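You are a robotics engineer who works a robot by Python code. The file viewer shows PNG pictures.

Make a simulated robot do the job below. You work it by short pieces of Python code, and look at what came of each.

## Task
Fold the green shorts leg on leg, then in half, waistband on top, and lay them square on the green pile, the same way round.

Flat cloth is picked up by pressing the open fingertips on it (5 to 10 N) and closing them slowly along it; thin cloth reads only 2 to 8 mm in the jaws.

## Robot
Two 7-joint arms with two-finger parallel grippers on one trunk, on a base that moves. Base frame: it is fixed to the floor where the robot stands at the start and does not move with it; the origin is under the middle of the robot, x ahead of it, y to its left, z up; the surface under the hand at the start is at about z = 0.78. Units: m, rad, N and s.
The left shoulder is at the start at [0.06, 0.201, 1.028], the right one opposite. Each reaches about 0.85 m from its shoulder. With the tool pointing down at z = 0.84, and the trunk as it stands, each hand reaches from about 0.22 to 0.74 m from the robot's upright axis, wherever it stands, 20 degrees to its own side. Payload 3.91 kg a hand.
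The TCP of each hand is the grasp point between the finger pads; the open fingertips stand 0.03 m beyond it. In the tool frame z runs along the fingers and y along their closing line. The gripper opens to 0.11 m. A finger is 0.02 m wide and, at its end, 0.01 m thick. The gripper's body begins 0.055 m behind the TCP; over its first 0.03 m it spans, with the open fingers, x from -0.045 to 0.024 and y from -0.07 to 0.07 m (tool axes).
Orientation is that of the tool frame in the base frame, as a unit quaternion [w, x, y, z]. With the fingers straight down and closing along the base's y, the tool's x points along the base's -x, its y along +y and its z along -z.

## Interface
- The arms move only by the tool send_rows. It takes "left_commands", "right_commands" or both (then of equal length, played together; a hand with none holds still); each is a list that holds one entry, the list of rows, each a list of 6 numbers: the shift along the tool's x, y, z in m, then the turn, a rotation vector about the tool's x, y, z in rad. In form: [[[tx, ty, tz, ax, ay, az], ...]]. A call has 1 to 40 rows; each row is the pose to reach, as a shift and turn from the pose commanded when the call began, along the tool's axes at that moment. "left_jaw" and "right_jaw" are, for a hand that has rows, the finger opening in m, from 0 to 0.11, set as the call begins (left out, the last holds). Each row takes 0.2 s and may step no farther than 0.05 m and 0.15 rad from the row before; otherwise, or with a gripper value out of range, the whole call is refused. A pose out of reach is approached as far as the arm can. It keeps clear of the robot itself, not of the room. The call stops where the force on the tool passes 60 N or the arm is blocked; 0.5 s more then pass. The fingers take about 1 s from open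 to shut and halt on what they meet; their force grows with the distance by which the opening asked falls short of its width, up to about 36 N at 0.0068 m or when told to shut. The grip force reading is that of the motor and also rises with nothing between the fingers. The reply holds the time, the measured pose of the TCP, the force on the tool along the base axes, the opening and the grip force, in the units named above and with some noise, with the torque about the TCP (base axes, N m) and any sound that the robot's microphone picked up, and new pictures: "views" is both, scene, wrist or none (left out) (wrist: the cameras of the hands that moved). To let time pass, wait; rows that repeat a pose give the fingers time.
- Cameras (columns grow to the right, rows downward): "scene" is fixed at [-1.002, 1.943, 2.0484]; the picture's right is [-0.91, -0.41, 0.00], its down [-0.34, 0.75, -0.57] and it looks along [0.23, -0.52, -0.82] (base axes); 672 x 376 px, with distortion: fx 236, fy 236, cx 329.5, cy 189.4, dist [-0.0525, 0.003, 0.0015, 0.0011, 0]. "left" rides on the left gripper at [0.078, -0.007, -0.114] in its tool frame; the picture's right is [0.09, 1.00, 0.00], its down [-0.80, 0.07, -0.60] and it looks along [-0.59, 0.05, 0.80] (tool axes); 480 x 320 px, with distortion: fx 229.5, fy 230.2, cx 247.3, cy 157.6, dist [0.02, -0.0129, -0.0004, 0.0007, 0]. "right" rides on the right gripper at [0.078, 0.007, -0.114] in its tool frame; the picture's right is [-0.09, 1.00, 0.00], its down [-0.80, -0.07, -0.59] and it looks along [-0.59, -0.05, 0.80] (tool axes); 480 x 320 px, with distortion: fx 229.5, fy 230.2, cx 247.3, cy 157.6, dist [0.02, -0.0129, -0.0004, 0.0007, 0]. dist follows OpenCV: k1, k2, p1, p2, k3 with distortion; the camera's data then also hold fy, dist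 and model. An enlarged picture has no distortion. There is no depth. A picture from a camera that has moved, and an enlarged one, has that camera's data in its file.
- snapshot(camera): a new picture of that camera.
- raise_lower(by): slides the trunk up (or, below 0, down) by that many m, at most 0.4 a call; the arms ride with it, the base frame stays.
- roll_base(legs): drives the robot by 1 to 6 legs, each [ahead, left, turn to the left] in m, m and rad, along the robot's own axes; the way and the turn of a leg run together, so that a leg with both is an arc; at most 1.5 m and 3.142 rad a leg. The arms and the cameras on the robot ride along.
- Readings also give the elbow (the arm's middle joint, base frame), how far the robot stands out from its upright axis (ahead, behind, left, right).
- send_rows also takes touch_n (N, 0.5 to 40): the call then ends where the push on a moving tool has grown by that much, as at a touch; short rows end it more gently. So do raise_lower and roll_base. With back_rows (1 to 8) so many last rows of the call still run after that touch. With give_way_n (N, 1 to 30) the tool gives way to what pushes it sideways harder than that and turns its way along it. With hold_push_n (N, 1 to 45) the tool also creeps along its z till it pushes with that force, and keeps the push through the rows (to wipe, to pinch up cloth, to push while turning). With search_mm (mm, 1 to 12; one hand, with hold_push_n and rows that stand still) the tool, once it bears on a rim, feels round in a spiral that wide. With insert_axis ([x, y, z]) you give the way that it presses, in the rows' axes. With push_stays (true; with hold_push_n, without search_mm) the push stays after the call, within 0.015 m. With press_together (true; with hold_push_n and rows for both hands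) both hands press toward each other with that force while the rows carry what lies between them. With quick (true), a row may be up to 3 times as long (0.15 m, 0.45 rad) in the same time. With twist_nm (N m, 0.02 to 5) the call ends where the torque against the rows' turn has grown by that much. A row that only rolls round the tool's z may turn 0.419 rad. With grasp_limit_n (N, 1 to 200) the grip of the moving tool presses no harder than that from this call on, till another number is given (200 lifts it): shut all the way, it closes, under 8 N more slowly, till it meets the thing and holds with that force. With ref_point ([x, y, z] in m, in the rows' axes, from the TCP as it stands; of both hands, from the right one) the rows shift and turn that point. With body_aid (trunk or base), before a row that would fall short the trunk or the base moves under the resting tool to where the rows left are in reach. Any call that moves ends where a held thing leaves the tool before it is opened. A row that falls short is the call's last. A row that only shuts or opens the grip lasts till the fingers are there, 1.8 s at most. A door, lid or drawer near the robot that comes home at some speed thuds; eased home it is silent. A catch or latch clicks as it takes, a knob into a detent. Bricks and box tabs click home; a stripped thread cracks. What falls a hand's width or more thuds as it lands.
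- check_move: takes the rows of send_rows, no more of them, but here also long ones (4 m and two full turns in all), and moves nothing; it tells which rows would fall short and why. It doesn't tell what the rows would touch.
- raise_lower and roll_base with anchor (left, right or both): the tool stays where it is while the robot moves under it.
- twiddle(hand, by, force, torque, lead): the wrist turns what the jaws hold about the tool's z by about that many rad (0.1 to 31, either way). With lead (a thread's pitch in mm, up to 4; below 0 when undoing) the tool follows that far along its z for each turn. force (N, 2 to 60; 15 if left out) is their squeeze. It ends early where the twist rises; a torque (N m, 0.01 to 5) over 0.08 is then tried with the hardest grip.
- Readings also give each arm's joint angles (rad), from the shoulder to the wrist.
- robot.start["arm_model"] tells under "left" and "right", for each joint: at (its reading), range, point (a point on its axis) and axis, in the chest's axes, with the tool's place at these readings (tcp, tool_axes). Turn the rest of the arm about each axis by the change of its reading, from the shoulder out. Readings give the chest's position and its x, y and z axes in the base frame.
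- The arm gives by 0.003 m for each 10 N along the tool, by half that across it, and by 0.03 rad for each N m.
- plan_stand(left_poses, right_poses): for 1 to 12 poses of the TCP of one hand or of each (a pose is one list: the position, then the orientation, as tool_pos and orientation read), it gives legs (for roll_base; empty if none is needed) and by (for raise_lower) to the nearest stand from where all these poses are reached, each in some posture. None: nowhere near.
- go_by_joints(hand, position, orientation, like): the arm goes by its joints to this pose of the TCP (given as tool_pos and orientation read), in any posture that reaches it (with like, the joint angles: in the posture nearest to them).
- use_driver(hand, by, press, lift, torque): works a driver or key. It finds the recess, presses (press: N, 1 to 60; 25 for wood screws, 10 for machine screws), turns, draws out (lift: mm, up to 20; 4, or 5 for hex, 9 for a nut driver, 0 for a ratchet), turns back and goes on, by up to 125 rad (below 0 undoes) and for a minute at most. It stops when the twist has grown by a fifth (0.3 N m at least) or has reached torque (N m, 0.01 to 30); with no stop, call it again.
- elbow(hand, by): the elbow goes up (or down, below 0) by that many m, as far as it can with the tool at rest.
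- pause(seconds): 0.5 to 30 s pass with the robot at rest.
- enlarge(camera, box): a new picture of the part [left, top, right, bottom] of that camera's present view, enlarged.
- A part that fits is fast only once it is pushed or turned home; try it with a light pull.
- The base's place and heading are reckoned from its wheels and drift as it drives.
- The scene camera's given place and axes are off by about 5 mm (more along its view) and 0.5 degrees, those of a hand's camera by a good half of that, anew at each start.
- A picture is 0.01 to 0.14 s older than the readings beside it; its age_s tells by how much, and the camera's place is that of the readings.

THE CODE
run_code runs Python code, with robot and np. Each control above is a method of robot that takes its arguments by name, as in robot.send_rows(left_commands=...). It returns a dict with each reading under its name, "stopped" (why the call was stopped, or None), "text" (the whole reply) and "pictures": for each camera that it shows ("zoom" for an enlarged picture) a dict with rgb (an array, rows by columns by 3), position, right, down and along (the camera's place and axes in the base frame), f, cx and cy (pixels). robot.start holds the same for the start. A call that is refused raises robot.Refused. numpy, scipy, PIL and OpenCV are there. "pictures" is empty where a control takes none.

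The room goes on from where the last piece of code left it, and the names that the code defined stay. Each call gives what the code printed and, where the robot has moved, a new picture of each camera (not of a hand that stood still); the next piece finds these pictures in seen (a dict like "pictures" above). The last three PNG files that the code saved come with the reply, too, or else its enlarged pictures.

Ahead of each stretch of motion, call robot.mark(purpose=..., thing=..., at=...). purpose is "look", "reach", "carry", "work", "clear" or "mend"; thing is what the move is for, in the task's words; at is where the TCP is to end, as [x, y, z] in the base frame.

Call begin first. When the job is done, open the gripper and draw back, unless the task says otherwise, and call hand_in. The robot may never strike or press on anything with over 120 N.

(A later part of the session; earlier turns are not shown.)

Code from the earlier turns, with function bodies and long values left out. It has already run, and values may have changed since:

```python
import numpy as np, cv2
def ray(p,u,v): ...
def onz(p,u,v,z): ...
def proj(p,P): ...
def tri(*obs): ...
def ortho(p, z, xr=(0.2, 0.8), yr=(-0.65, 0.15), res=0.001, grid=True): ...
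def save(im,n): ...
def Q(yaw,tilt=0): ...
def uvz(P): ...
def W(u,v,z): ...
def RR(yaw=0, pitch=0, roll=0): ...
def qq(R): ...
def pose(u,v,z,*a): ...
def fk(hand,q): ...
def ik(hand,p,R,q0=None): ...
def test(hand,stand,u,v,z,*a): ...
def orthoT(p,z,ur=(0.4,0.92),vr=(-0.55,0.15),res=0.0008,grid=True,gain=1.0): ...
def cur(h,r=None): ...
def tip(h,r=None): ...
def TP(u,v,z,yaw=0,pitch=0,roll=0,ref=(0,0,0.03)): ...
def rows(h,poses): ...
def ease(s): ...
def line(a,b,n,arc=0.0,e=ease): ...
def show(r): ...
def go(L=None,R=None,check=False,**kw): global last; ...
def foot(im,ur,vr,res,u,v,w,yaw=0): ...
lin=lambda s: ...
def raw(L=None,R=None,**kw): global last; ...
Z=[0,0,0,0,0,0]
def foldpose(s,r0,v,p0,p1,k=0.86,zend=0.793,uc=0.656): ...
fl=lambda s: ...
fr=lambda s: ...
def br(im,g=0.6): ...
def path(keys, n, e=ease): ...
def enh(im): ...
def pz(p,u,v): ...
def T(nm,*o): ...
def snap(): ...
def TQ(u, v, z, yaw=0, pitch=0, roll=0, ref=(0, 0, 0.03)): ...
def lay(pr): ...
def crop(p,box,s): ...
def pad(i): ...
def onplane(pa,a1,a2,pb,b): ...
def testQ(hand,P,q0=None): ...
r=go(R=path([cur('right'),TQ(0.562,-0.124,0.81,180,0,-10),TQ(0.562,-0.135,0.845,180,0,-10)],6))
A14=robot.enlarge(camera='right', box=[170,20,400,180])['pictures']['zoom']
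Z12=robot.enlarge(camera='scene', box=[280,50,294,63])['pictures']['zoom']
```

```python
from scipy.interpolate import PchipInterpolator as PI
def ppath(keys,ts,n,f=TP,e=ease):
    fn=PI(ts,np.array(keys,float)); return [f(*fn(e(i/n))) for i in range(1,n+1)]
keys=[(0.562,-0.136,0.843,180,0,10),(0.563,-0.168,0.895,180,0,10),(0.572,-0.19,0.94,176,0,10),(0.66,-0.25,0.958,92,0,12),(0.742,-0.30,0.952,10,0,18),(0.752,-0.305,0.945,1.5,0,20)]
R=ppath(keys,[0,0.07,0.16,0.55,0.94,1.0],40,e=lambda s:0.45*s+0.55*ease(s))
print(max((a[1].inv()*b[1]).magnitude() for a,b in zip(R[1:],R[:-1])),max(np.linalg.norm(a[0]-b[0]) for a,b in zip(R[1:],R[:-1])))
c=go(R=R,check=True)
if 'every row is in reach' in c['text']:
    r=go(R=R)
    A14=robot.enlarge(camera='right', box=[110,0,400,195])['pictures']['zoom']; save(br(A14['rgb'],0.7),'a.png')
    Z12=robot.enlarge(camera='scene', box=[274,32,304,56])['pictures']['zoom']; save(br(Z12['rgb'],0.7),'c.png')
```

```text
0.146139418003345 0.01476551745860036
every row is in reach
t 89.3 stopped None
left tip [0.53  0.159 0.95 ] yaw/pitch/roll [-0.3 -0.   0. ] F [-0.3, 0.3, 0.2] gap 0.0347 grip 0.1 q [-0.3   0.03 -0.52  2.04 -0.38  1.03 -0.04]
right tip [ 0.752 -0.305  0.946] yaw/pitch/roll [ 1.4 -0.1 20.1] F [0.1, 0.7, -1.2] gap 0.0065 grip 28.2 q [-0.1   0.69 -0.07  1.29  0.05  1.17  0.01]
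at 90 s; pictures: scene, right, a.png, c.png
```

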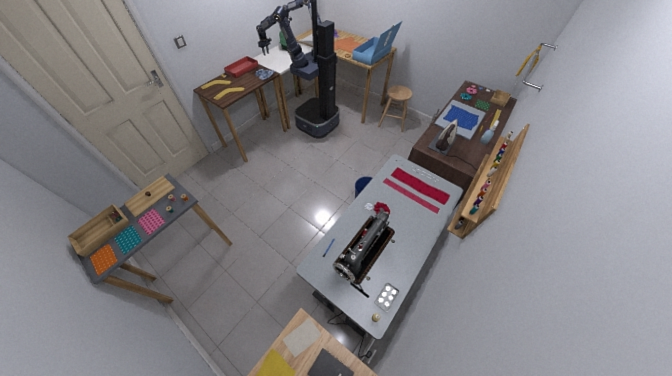

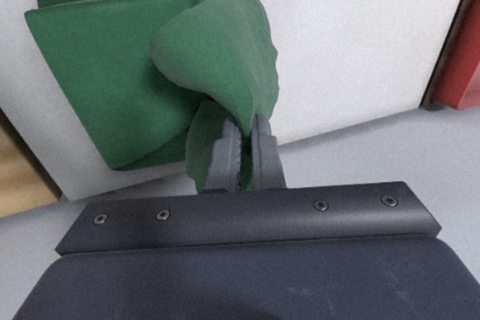

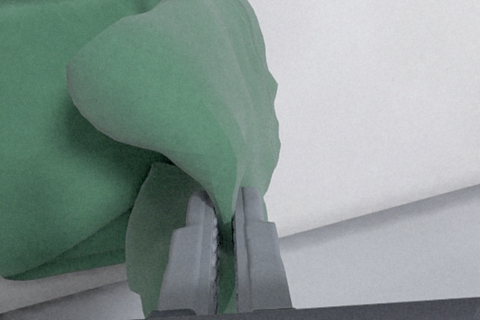

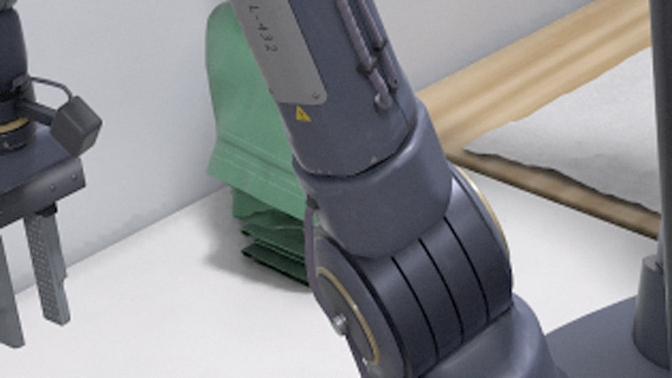

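```python
P15=snap()
Z15=robot.enlarge(camera='scene', box=[280,36,292,50])['pictures']['zoom']
c=cv2.resize(Z15['rgb'][20:330,200:460],None,fx=2.4,fy=2.4,interpolation=cv2.INTER_CUBIC); save(br(c,0.7),'c.png')
A15=robot.enlarge(camera='right', box=[140,0,320,195])['pictures']['zoom']; save(enh(A15['rgb']),'a.png')
save(orthoT(P15['right'],0.80,(0.62,0.92),(-0.5,-0.15),0.0006,gain=1.3),'b.png')
print(uvz(P15['right']['position']), Z15['f'],Z15['cx'],Z15['cy'])
for nm,P in dict(lowwaistfar=W(0.79,-0.266,0.781),topwaistfar=W(0.79,-0.277,0.797),tophem=W(0.853,-0.327,0.795),tip=tip('right'),lownear=W(0.668,-0.265,0.781)).items():
    print(nm,(proj(Z15,P)-[200,20])*2.4)
```

```text
[ 0.675 -0.351  1.083] 3090.2 921.5 2157.3
lowwaistfar [130.09057545 565.85297883]
topwaistfar [143.99397875 506.74351541]
tophem [119.8389617  412.62834268]
tip [204.46670696  39.16365743]
lownear [372.16765941 667.08511537]
at 90 s; pictures: c.png, a.png, b.png
```

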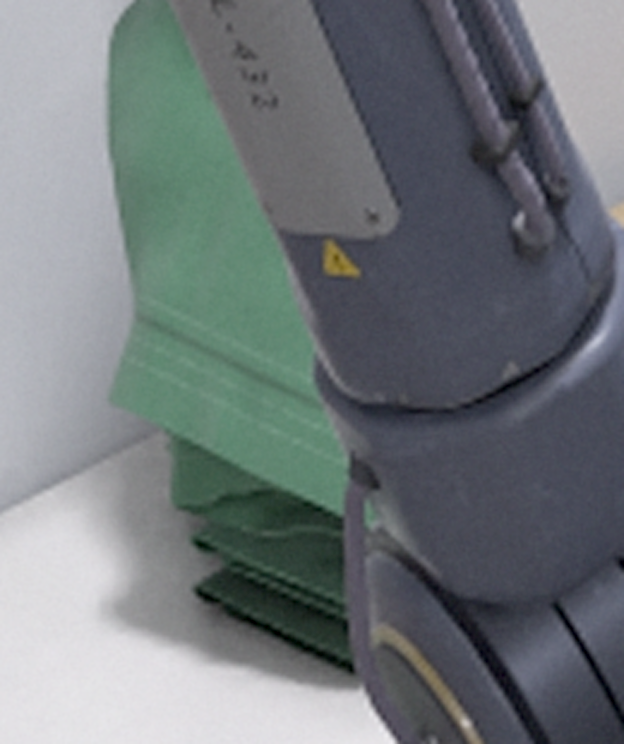

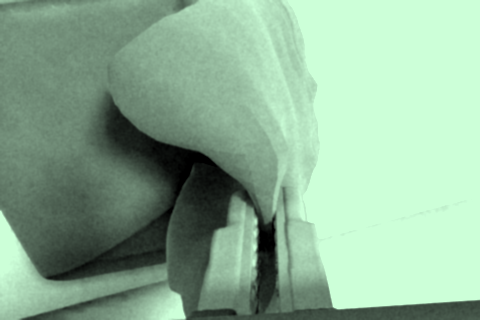

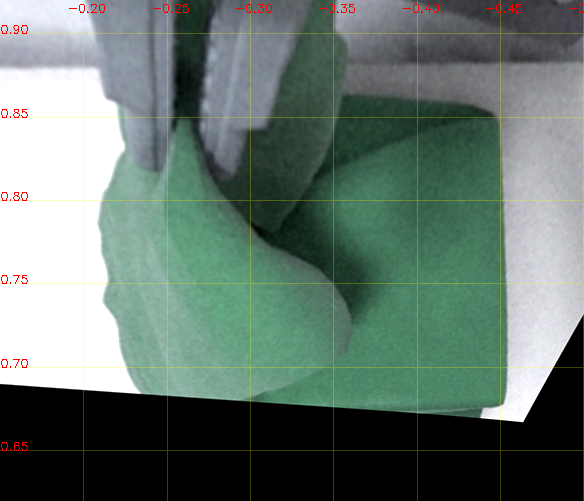

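```python
keys=[(0.752,-0.305,0.946,1.4,0,20),(0.756,-0.336,0.928,1.5,0,37),(0.757,-0.360,0.890,1.5,0,46),(0.757,-0.372,0.874,1.5,0,48)]
R=ppath(keys,[0,0.45,0.85,1.0],12)
c=go(R=R+[TP(0.757,-0.392,0.845,1.5,0,51),TP(0.757,-0.403,0.815,1.5,0,52),TP(0.757,-0.46,0.815,1.5,0,45)],check=True)
r=go(R=R)
P16=snap()
A14=robot.enlarge(camera='right', box=[110,0,400,195])['pictures']['zoom']; save(br(A14['rgb'],0.7),'a.png')
Z16=robot.enlarge(camera='scene', box=[280,36,292,50])['pictures']['zoom']
c=cv2.resize(Z16['rgb'][20:330,200:460],None,fx=2.4,fy=2.4,interpolation=cv2.INTER_CUBIC); save(br(c,0.7),'c.png')
```

```text
every row is in reach
t 93.0 stopped None
left tip [0.53  0.159 0.95 ] yaw/pitch/roll [-0.3 -0.   0. ] F [-0.4, 0.1, 0.1] gap 0.0347 grip 0.1 q [-0.3   0.03 -0.52  2.04 -0.38  1.03 -0.04]
right tip [ 0.757 -0.373  0.874] yaw/pitch/roll [ 1.7  0.1 47.7] F [0.1, 0.4, -0.5] gap 0.0065 grip 28.4 q [ 0.38  0.88  0.11  1.19  0.38  1.27 -0.48]
at 94 s; pictures: scene, right, a.png, c.png
```

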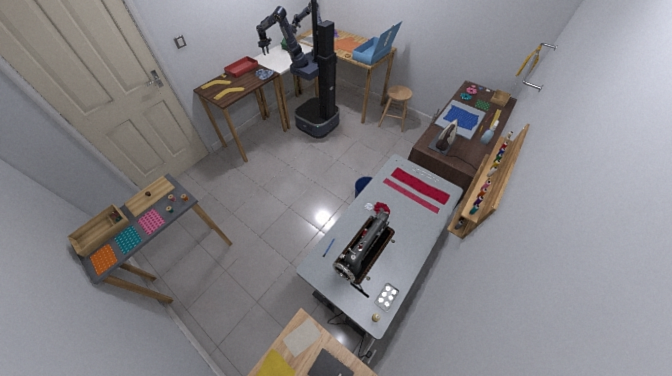

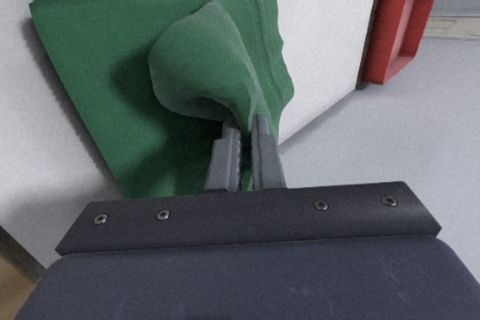

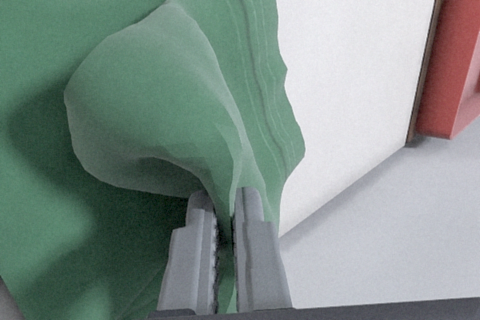

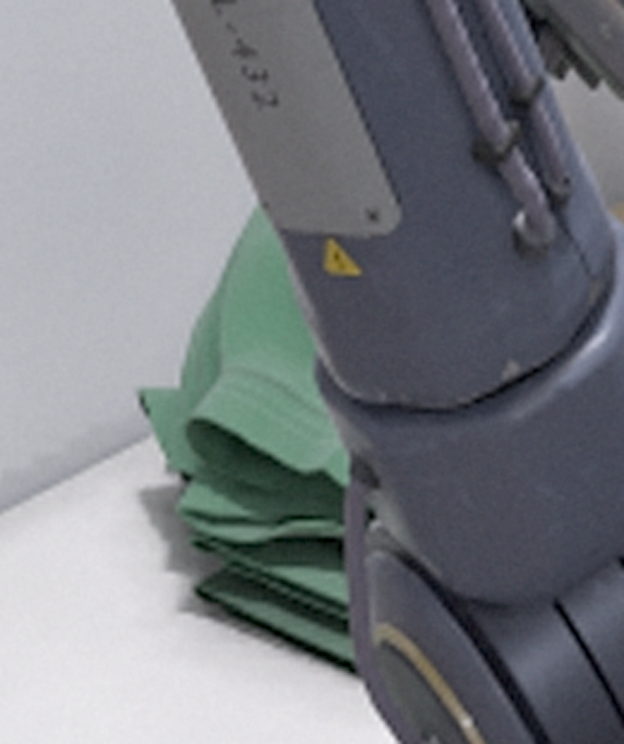

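```python
keys=[(0.757,-0.373,0.874,1.6,0,47.8),(0.755,-0.391,0.848,1.5,0,51),(0.754,-0.404,0.818,1.5,0,52)]
R=ppath(keys,[0,0.5,1.0],8)
r=go(R=R)
P17=snap()
A14=robot.enlarge(camera='right', box=[110,0,400,195])['pictures']['zoom']; save(br(A14['rgb'],0.7),'a.png')
Z16=robot.enlarge(camera='scene', box=[280,36,292,50])['pictures']['zoom']
c=cv2.resize(Z16['rgb'][20:330,200:660],None,fx=2.0,fy=2.0,interpolation=cv2.INTER_CUBIC); save(br(c,0.7),'c.png')
save(orthoT(P17['right'],0.81,(0.62,0.92),(-0.5,-0.2),0.0006,gain=1.3),'b.png')
```

```text
t 95.8 stopped None
left tip [0.53  0.159 0.95 ] yaw/pitch/roll [-0.3 -0.   0. ] F [-0.3, 0.0, -0.1] gap 0.0347 grip 0.1 q [-0.3   0.03 -0.52  2.04 -0.38  1.03 -0.04]
right tip [ 0.754 -0.404  0.818] yaw/pitch/roll [ 1.3  0.1 51.9] F [0.2, 1.2, 1.2] gap 0.0065 grip 28.7 q [ 0.49  1.02  0.13  1.1   0.41  1.3  -0.6 ]
at 98 s; pictures: scene, right, a.png, c.png, b.png
```

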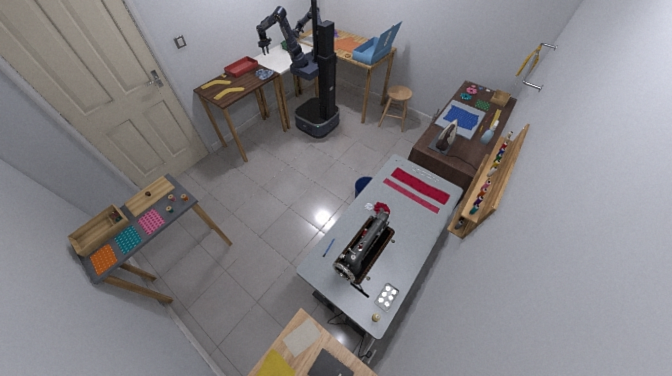

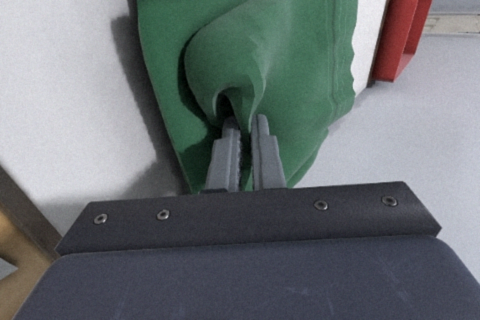

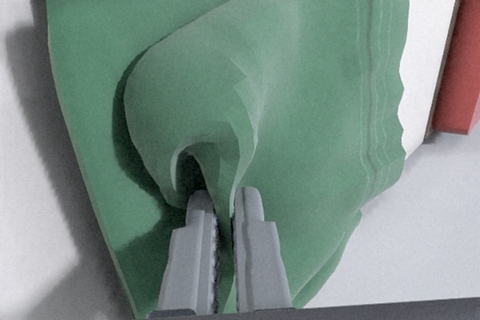

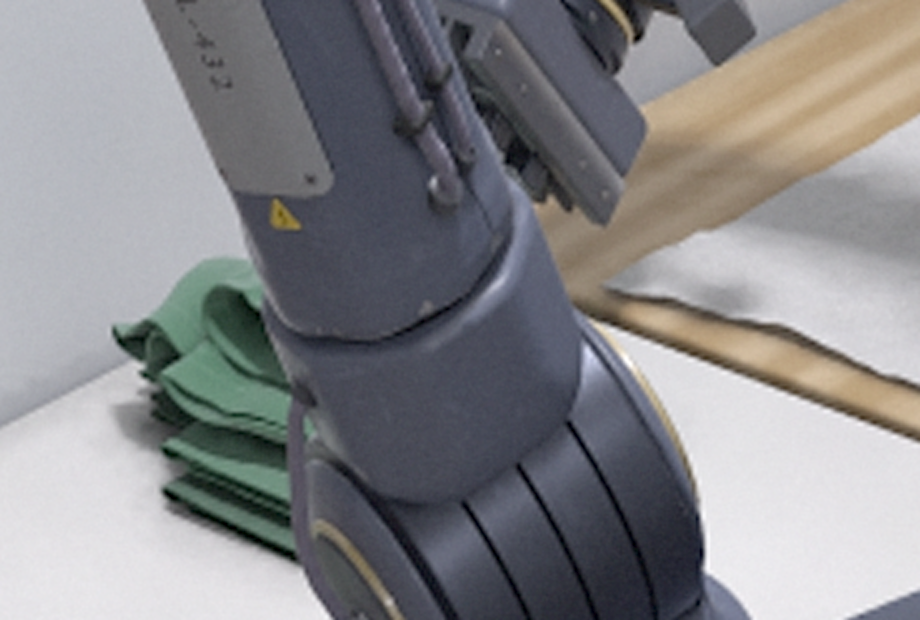

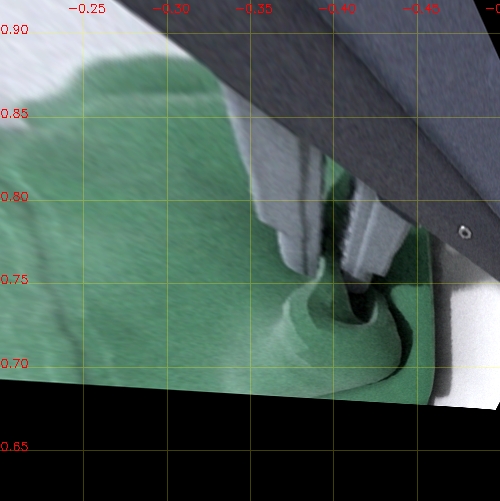

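```python
keys=[(0.754,-0.404,0.818,1.4,0,52),(0.754,-0.405,0.823,1.4,0,52),(0.754,-0.412,0.825,1.4,0,52),(0.754,-0.455,0.833,1.4,0,50),(0.752,-0.478,0.865,1.4,0,40),(0.735,-0.44,0.92,0.5,0,18),(0.715,-0.375,0.945,0,0,0)]
R=ppath(keys,[0,0.08,0.16,0.36,0.53,0.76,1.0],22,e=lambda s:s if s<0.8 else 0.8+0.2*(lambda x:x+x*x-x**3)((s-0.8)/0.2))
c=go(R=R,check=True)
robot.mark(purpose='clear',thing='folded green shorts',at=[float(x) for x in R[-1][0]])
r=go(R=R,right_jaw=0.034)
P18=snap()
A18=robot.enlarge(camera='right', box=[130,0,370,195])['pictures']['zoom']; save(br(A18['rgb'],0.7),'a.png')
Z18=robot.enlarge(camera='scene', box=[280,36,292,50])['pictures']['zoom']
c=cv2.resize(Z18['rgb'][20:330,200:660],None,fx=2.0,fy=2.0,interpolation=cv2.INTER_CUBIC); save(br(c,0.7),'c.png')
save(orthoT(P18['right'],0.815,(0.62,0.92),(-0.5,-0.2),0.0006,gain=1.3),'b.png')
```

```text
every row is in reach
t 107.4 stopped None
left tip [0.53  0.159 0.95 ] yaw/pitch/roll [-0.3 -0.   0. ] F [-0.3, 0.3, -0.1] gap 0.0347 grip 0.1 q [-0.3   0.03 -0.52  2.04 -0.38  1.03 -0.04]
right tip [ 0.715 -0.375  0.945] yaw/pitch/roll [-0.   0.1  0.2] F [0.1, 0.2, -0.2] gap 0.0334 grip 0.0 q [-0.23  0.58 -0.2   1.46 -0.26  1.14  0.17]
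at 107 s; pictures: scene, right, a.png, c.png, b.png
```

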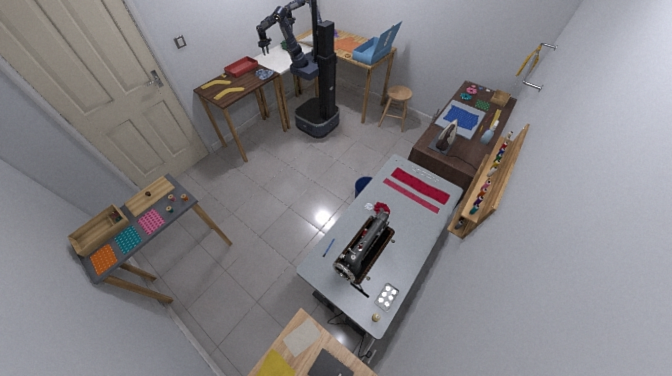

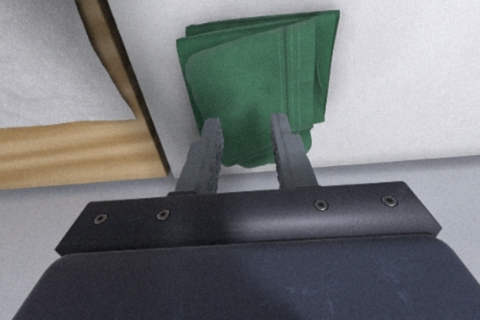

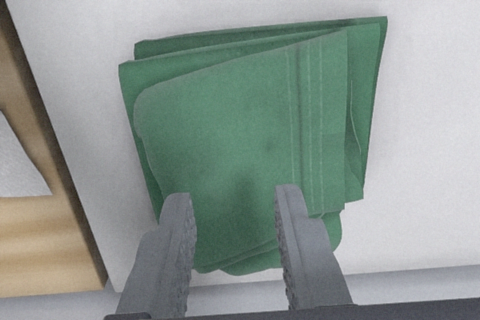

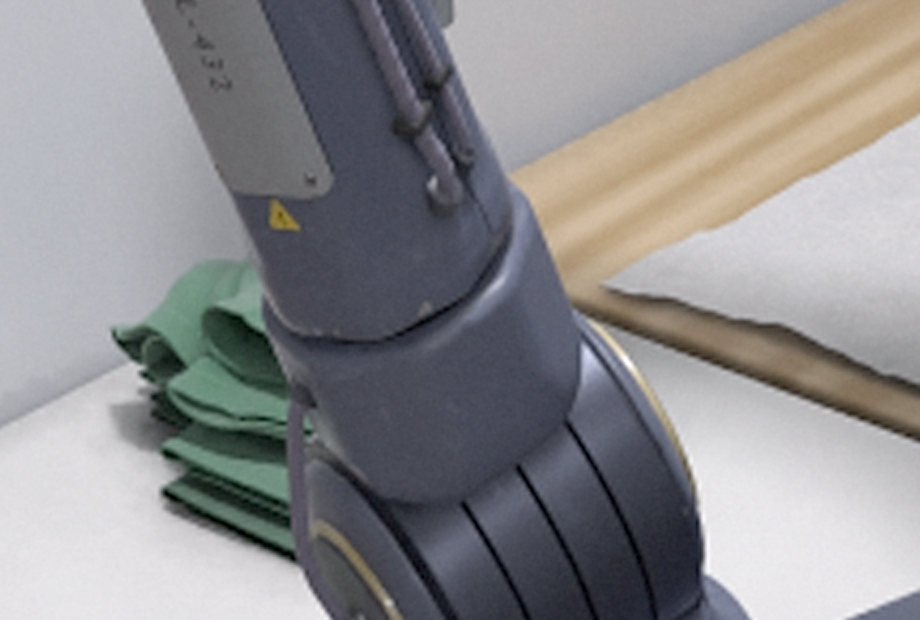

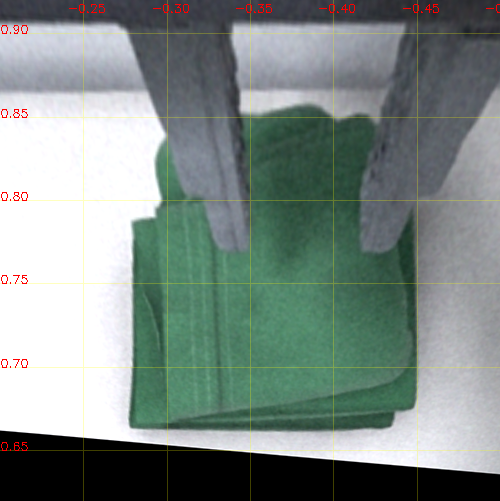

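```python
A19=robot.enlarge(camera='right', box=[170,5,345,100])['pictures']['zoom']
A20=robot.enlarge(camera='right', box=[185,95,335,180])['pictures']['zoom']
save(np.vstack([cv2.resize(enh(A19['rgb']),None,fx=1.6,fy=1.6,interpolation=cv2.INTER_CUBIC),cv2.resize(br(A20['rgb'],0.6),None,fx=1.6,fy=1.6,interpolation=cv2.INTER_CUBIC)]),'a.png')
Z19=robot.enlarge(camera='scene', box=[282,41,290,48])['pictures']['zoom']
c=cv2.resize(Z19['rgb'][100:300,220:420],None,fx=4,fy=4,interpolation=cv2.INTER_CUBIC); save(br(c,0.6),'c.png')
print(uvz(P18['right']['position']))
```

```text
[ 0.636 -0.369  1.088]
at 107 s; pictures: a.png, c.png
```

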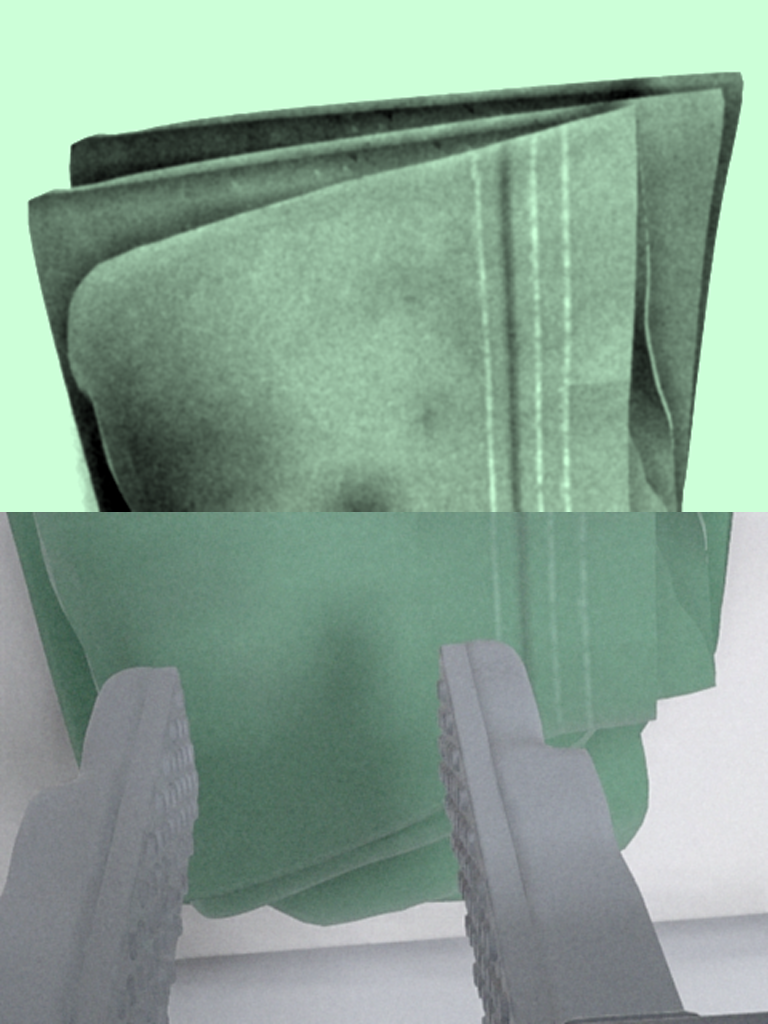

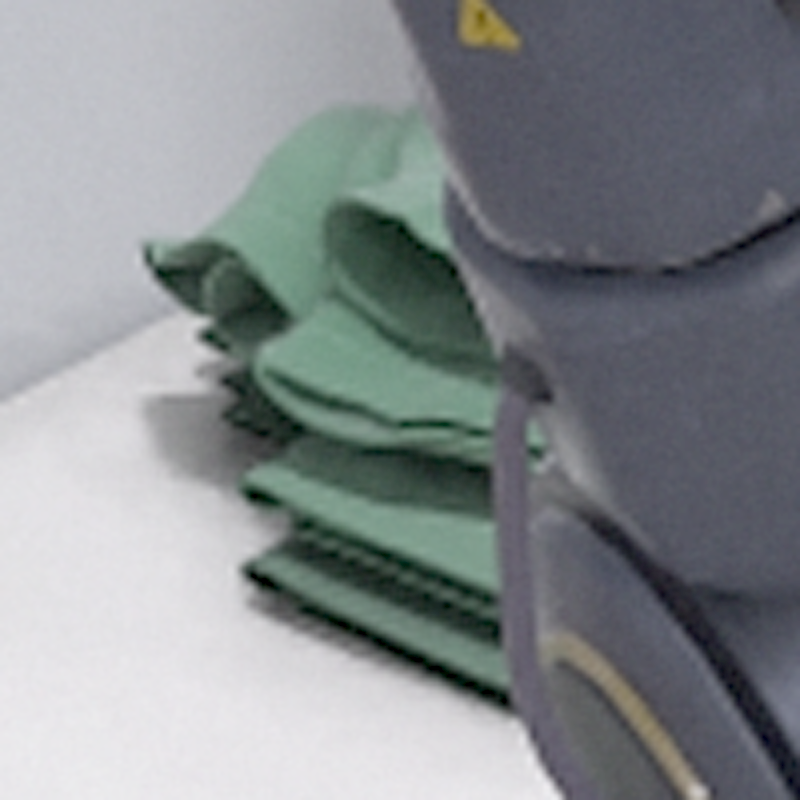

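```python
keys=[(0.715,-0.375,0.945,0,0,0),(0.74,-0.32,0.92,-50,0,-10),(0.755,-0.285,0.885,-90,0,-25)]
R=ppath(keys,[0,0.55,1.0],17,f=TQ)
print(max((a[1].inv()*b[1]).magnitude() for a,b in zip(R[1:],R[:-1])))
c=go(R=R,check=True)
if 'every row is in reach' in c['text']:
    robot.mark(purpose='mend',thing='folded green shorts, patted flat on the pile',at=[float(x) for x in TQ(0.755,-0.325,0.812,-90)[0]])
    r=go(R=R,right_jaw=0.09)
    P19=snap()
    A21=robot.enlarge(camera='right', box=[140,50,370,195])['pictures']['zoom']; save(cv2.resize(br(A21['rgb'],0.65),None,fx=1.8,fy=1.8,interpolation=cv2.INTER_CUBIC),'a.png')
```

```text
0.1429996040258427
every row is in reach
t 111.5 stopped None
left tip [0.53 0.16 0.95] yaw/pitch/roll [-0.3 -0.   0. ] F [-0.3, 0.0, -0.3] gap 0.0347 grip 0.0 q [-0.3   0.03 -0.52  2.04 -0.38  1.03 -0.04]
right tip [ 0.755 -0.285  0.884] yaw/pitch/roll [-89.9  25.1  -0.3] F [-0.1, -0.2, -0.1] gap 0.09 grip 0.1 q [-0.7   1.1  -0.66  1.19 -0.18  1.22  1.94]
at 112 s; pictures: scene, right, a.png
```

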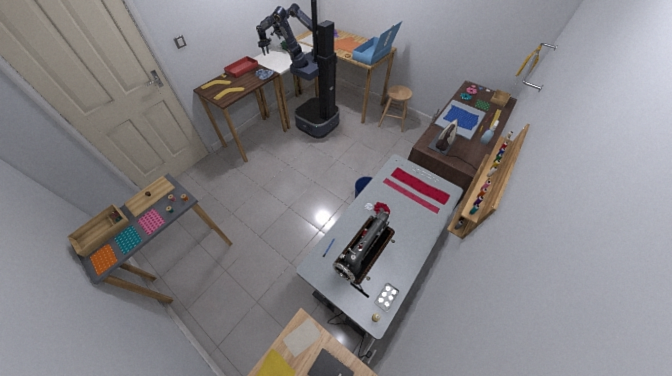

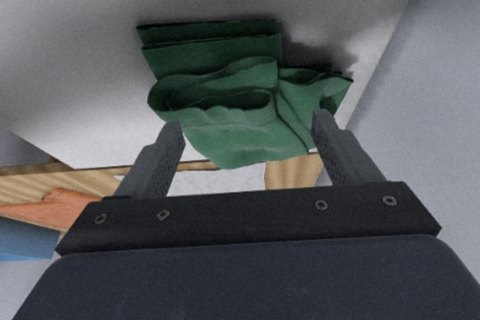

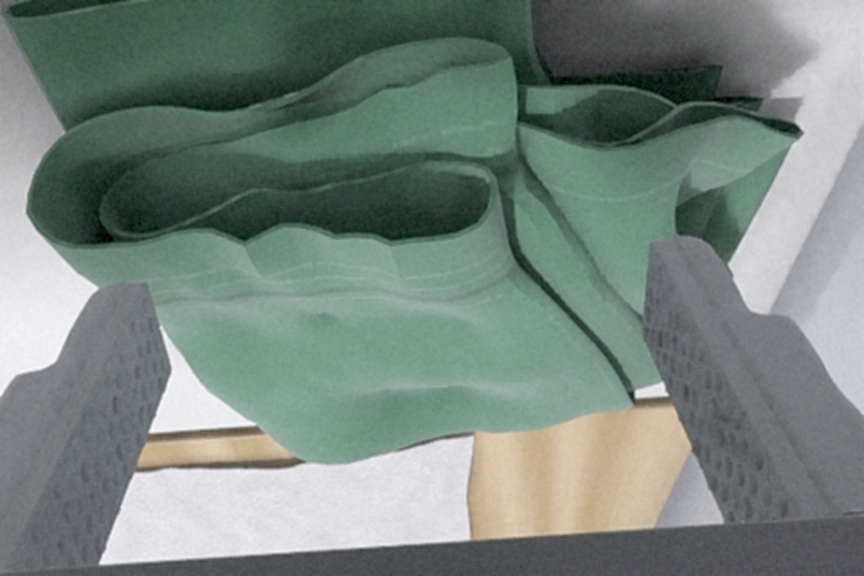

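```python
def a21(u,v): return (A21,u/1.8,v/1.8)
def a19(u,v): return (A19,u/1.6,v/1.6)
def a20(u,v): return (A20,u/1.6,(v-512)/1.6)
T('pile top near corner',a21(8,8),a19(722,90))
T('outer waist far corner',a21(497,205),a20(657,717))
T('outer waist near',a21(27,208),a19(636,106))
for b in [(100,245),(215,232),(245,242),(300,226),(392,243),(470,225)]:
    print('top edge',b,uvz(onplane(A18,(346,30),(344,207),A21,(b[0]/1.8,b[1]/1.8))))
for b in [(130,108),(240,112),(330,75),(440,40),(510,50)]:
    for z in (0.80,0.81): print('low edge',b,uvz(onz(A21,b[0]/1.8,b[1]/1.8,z)))
T('fold far end',a21(634,403),a20(190,903))
def sc(u,v): # scene crop with bias removed
    return (Z19,220+u/4-60/2.4*Z19['f']/Z15['f'],100+v/4-27/2.4*Z19['f']/Z15['f'])
print(Z19['f'])
T('pile corner check',sc(245,484),(P19['right'],281,33))
T('hem corner',sc(143,248),a21(802,132))
T('inner waist corner',sc(255,365),a21(513,55))
T('outer waist corner',sc(327,230),a21(497,200))
T('hem hump',sc(215,243),a21(735,118))
save(br(orthoT(P19['right'],0.81,(0.62,0.92),(-0.5,-0.2),0.0006),0.6),'b.png')
A22=robot.enlarge(camera='right', box=[265,50,375,165])['pictures']['zoom']; save(cv2.resize(br(A22['rgb'],0.55),None,fx=1.8,fy=1.8,interpolation=cv2.INTER_CUBIC),'a.png')
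```

```text
pile top near corner [ 0.668 -0.277  0.801] [0.0004, 0.0004]
outer waist far corner [ 0.776 -0.302  0.849] [0.0, 0.0]
outer waist near [ 0.666 -0.306  0.835] [0.0007, 0.0007]
top edge (100, 245) [ 0.683 -0.308  0.846]
top edge (215, 232) [ 0.711 -0.306  0.846]
top edge (245, 242) [ 0.719 -0.306  0.85 ]
top edge (300, 226) [ 0.732 -0.305  0.847]
top edge (392, 243) [ 0.752 -0.305  0.854]
top edge (470, 225) [ 0.77  -0.303  0.852]
low edge (130, 108) [ 0.685 -0.308  0.8  ]
low edge (130, 108) [ 0.689 -0.3    0.81 ]
low edge (240, 112) [ 0.713 -0.313  0.8  ]
low edge (240, 112) [ 0.716 -0.304  0.81 ]
low edge (330, 75) [ 0.738 -0.304  0.8  ]
low edge (330, 75) [ 0.74  -0.295  0.81 ]
low edge (440, 40) [ 0.766 -0.296  0.8  ]
low edge (440, 40) [ 0.766 -0.288  0.81 ]
low edge (510, 50) [ 0.783 -0.301  0.8  ]
low edge (510, 50) [ 0.782 -0.293  0.81 ]
fold far end [ 0.827 -0.419  0.838] [0.0014, 0.0014]
3090.2
pile corner check [ 0.788 -0.274  0.799] [0.0026, 0.0026]
hem corner [ 0.857 -0.316  0.815] [0.0039, 0.0039]
inner waist corner [ 0.782 -0.278  0.824] [0.0039, 0.0039]
outer waist corner [ 0.777 -0.299  0.845] [0.0037, 0.0037]
hem hump [ 0.837 -0.314  0.818] [0.0015, 0.0015]
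at 112 s; pictures: b.png, a.png
```

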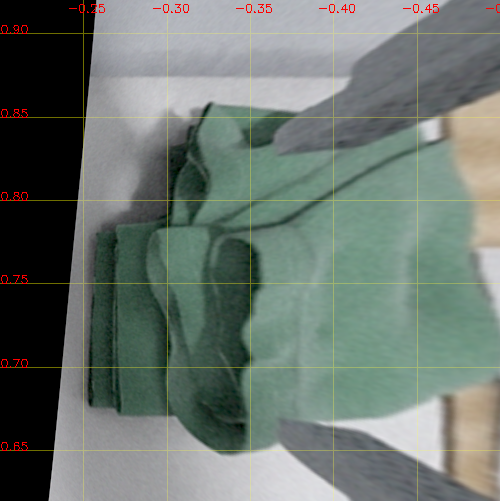

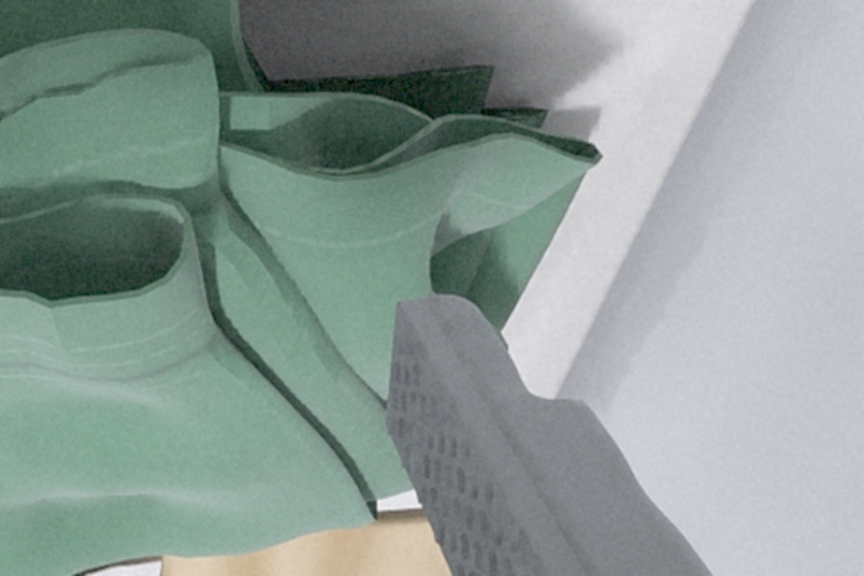

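```python
ims=[robot.enlarge(camera='right', box=[275,55,360,125])['pictures']['zoom'] for i in range(6)]
A23=ims[0]; m=np.mean([i['rgb'].astype(float) for i in ims],0)
g=np.clip((m-8)/(110-8),0,1)**0.75*255
save(cv2.resize(g.astype(np.uint8),None,fx=2,fy=2,interpolation=cv2.INTER_CUBIC),'a.png')
Z20=robot.enlarge(camera='scene', box=[282,41,290,48])['pictures']['zoom']
c=cv2.resize(Z20['rgb'][100:300,220:420],None,fx=4,fy=4,interpolation=cv2.INTER_CUBIC); save(br(c,0.6),'c.png')
```

```text
at 112 s; pictures: a.png, c.png
```

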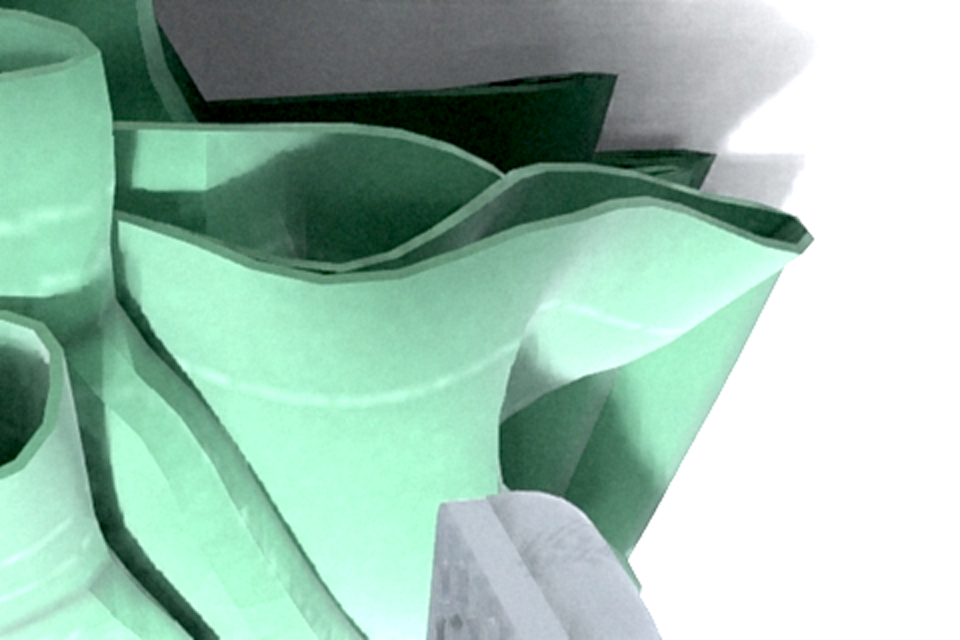

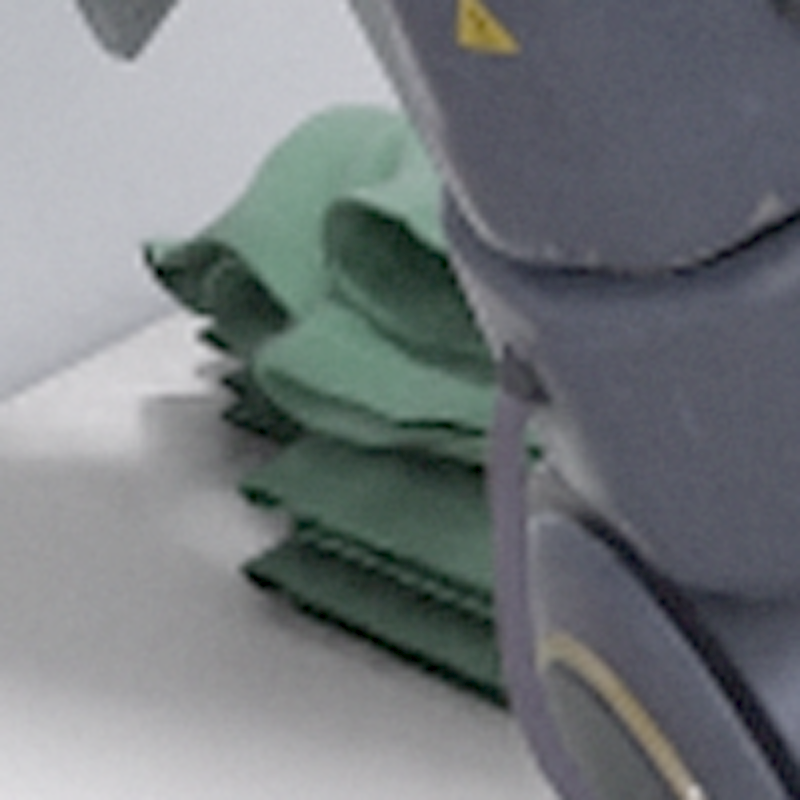

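```python
N=22
keysR=[(0.755,-0.285,0.884,-90,0,-25),(0.74,-0.37,0.915,-45,8,-5),(0.735,-0.44,0.90,0,22,15)]
R=ppath(keysR,[0,0.5,1.0],19,f=TQ); R+=[R[-1]]*(N-len(R))
keysL=[(0.53,0.16,0.95,0,0,0),(0.66,0.02,0.92,-45,0,-25),(0.785,-0.215,0.86,-90,0,-55)]
L=ppath(keysL,[0,0.5,1.0],N,f=TQ)
for X in (L,R): print(max((a[1].inv()*b[1]).magnitude() for a,b in zip(X[1:],X[:-1])),max(np.linalg.norm(a[0]-b[0]) for a,b in zip(X[1:],X[:-1])))
c=go(L,R,check=True)
if 'every row is in reach' in c['text']:
    robot.mark(purpose='look',thing='curled edge of the green shorts on the pile',at=[float(x) for x in L[-1][0]])
    r=go(L,R,left_jaw=0.11,right_jaw=0.06)
    P20=snap()
    B20=robot.enlarge(camera='left', box=[140,55,345,180])['pictures']['zoom']; save(cv2.resize(br(B20['rgb'],0.6),None,fx=2,fy=2,interpolation=cv2.INTER_CUBIC),'a.png')
    A20b=robot.enlarge(camera='right', box=[180,10,420,185])['pictures']['zoom']; save(cv2.resize(br(A20b['rgb'],0.65),None,fx=1.8,fy=1.8,interpolation=cv2.INTER_CUBIC),'b.png')
```

```text
0.12536421821823987 0.03232885888741555
0.13679622241786102 0.014617764896524178
every row is in reach
t 117.1 stopped None
left tip [ 0.787 -0.214  0.86 ] yaw/pitch/roll [-89.8  55.2   0. ] F [-0.3, 0.2, 0.0] gap 0.11 grip 0.0 q [ 0.05  1.1   0.25  1.2   0.52  0.88 -1.86]
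right tip [ 0.735 -0.44   0.899] yaw/pitch/roll [-0.1 22.1 15.4] F [0.3, 0.2, 0.3] gap 0.06 grip 0.2 q [ 0.3   0.46  0.07  1.72  0.    0.58 -0.36]
at 117 s; pictures: scene, right, left, a.png, b.png
```

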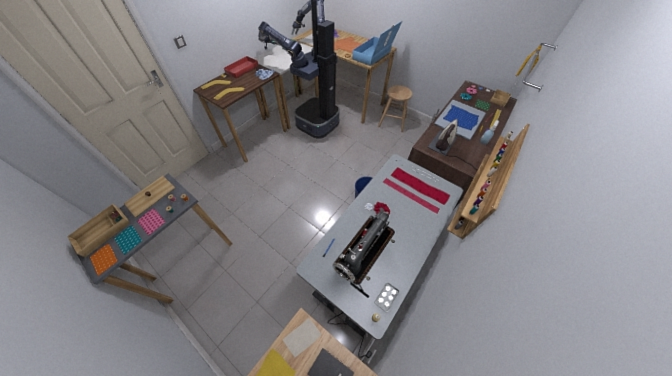

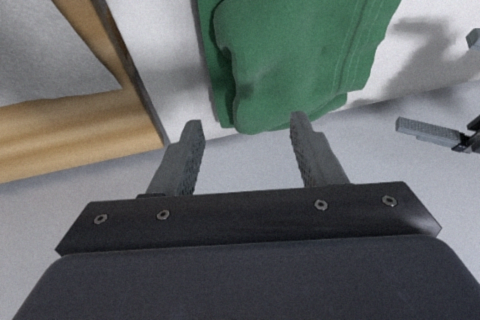

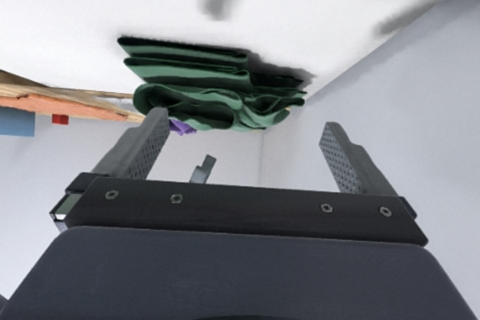

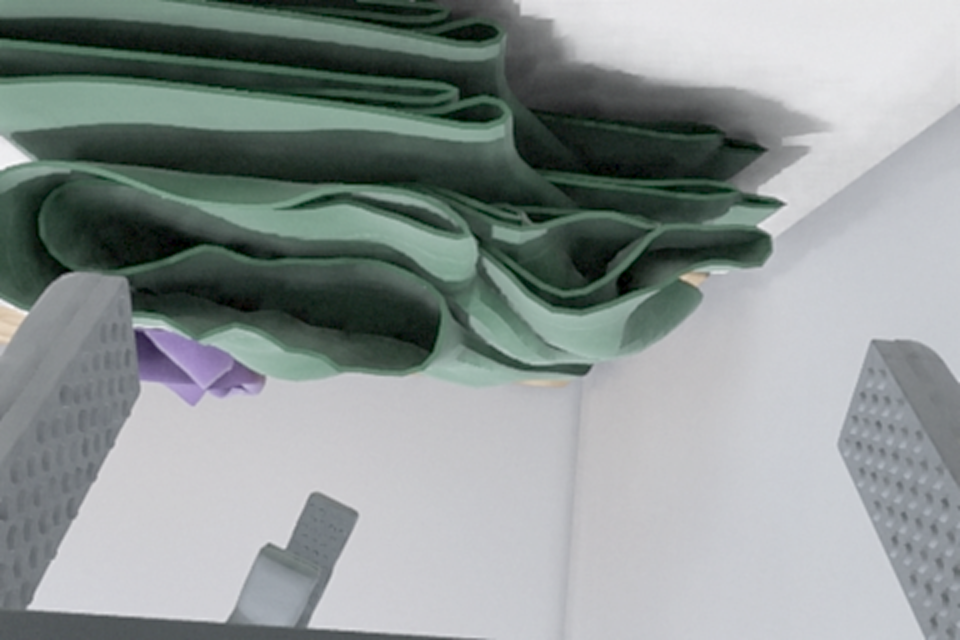

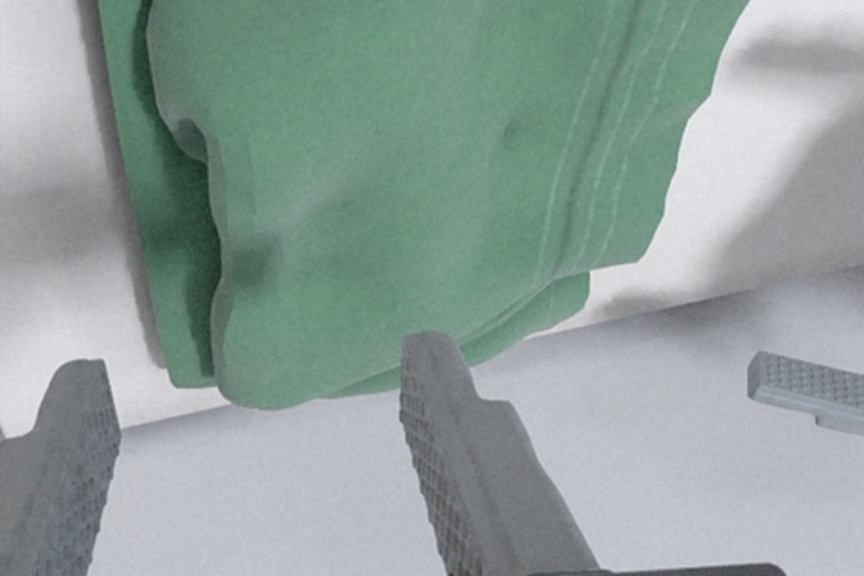

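```python
def avgzoom(cam,box,n=5):
    ims=[robot.enlarge(camera=cam, box=box)['pictures']['zoom'] for i in range(n)]
    z=dict(ims[0]); z['rgb']=np.mean([i['rgb'].astype(float) for i in ims],0).astype(np.uint8); return z
def up(im,s=2,hi=130,g=0.7,flip=True):
    x=(np.clip((im.astype(float)-5)/(hi-5),0,1)**g*255).astype(np.uint8)
    x=cv2.resize(x,None,fx=s,fy=s,interpolation=cv2.INTER_CUBIC)
    return np.ascontiguousarray(x[::-1,::-1]) if flip else x
B21=avgzoom('left',[110,25,320,145]); B22=avgzoom('left',[230,70,320,140])
save(up(B21['rgb']),'a.png'); save(up(B22['rgb']),'b.png')
print(uvz(B21['position']))
```

```text
[ 0.779 -0.05   0.879]
at 117 s; pictures: a.png, b.png
```

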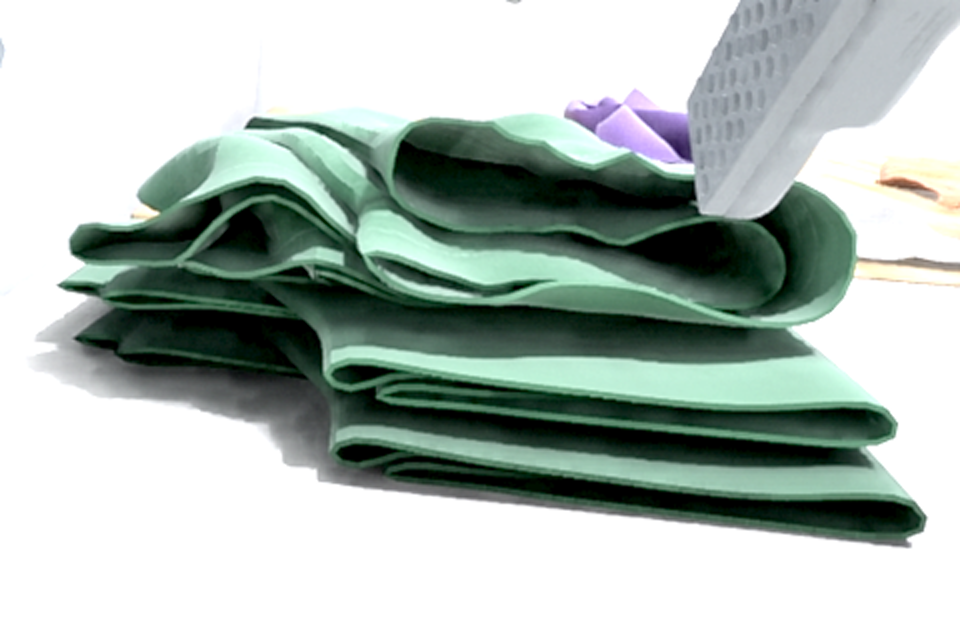

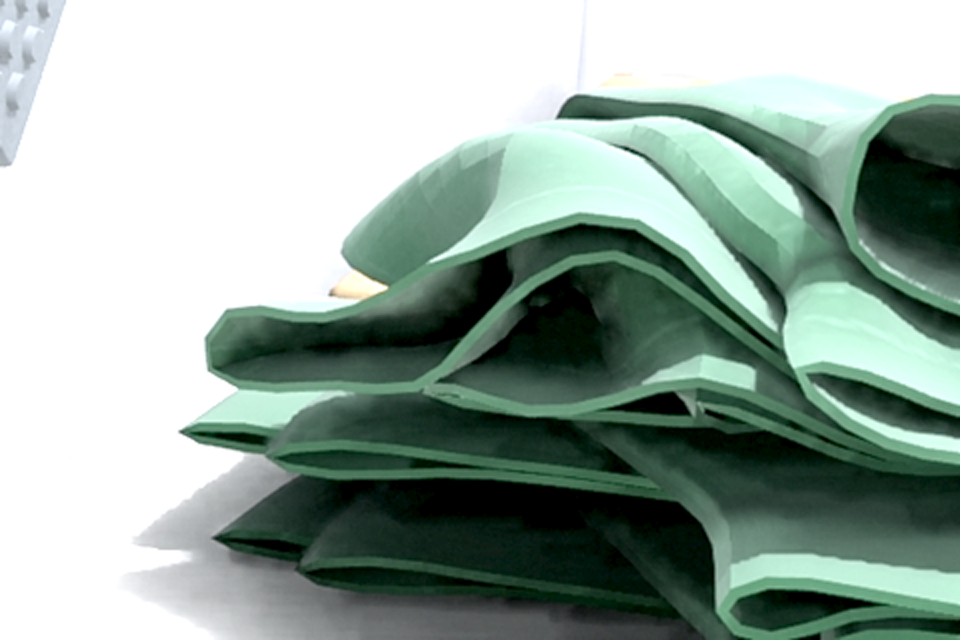

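```python
robot.mark(purpose='mend',thing='folded green shorts, patted flat on the pile',at=[float(x) for x in TQ(0.752,-0.365,0.81)[0]])
keys=[(0.735,-0.44,0.899,0,22,15),(0.748,-0.378,0.878,0,6,4),(0.752,-0.365,0.85,0,0,0),(0.752,-0.365,0.822,0,0,0)]
R=ppath(keys,[0,0.5,0.78,1.0],11,f=TQ)
c=go(R=R,check=True)
r=go(R=R,right_jaw=0.075)
r=go(R=line(cur('right'),TQ(0.752,-0.365,0.800),5,e=lin),touch_n=5)
B23=avgzoom('left',[110,25,320,145],3); save(up(B23['rgb']),'a.png')
```

```text
every row is in reach
t 119.6 stopped None
left tip [ 0.787 -0.213  0.86 ] yaw/pitch/roll [-89.7  55.1   0.1] F [-0.4, 0.3, 0.1] gap 0.11 grip 0.0 q [ 0.05  1.1   0.25  1.2   0.52  0.87 -1.86]
right tip [ 0.752 -0.365  0.823] yaw/pitch/roll [-0.   0.2 -0.3] F [-0.2, 0.0, 1.4] gap 0.0748 grip 0.1 q [-0.14  0.86 -0.19  1.4  -0.27  0.92  0.19]
t 121.0 stopped stopped in row 5 (right hand): the force on the tool changed by as much as was asked; the commanded pose now lies on the row's line, as far along as the tool got
left tip [ 0.787 -0.213  0.86 ] yaw/pitch/roll [-89.7  55.1   0.1] F [-0.6, 0.2, -0.1] gap 0.11 grip 0.1 q [ 0.05  1.11  0.25  1.2   0.52  0.87 -1.86]
right tip [ 0.753 -0.365  0.813] yaw/pitch/roll [-0.   0.2 -0.3] F [0.2, 0.2, 3.6] gap 0.0748 grip 0.2 q [-0.13  0.88 -0.19  1.4  -0.27  0.9   0.19]
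at 121 s; pictures: scene, right, a.png
```

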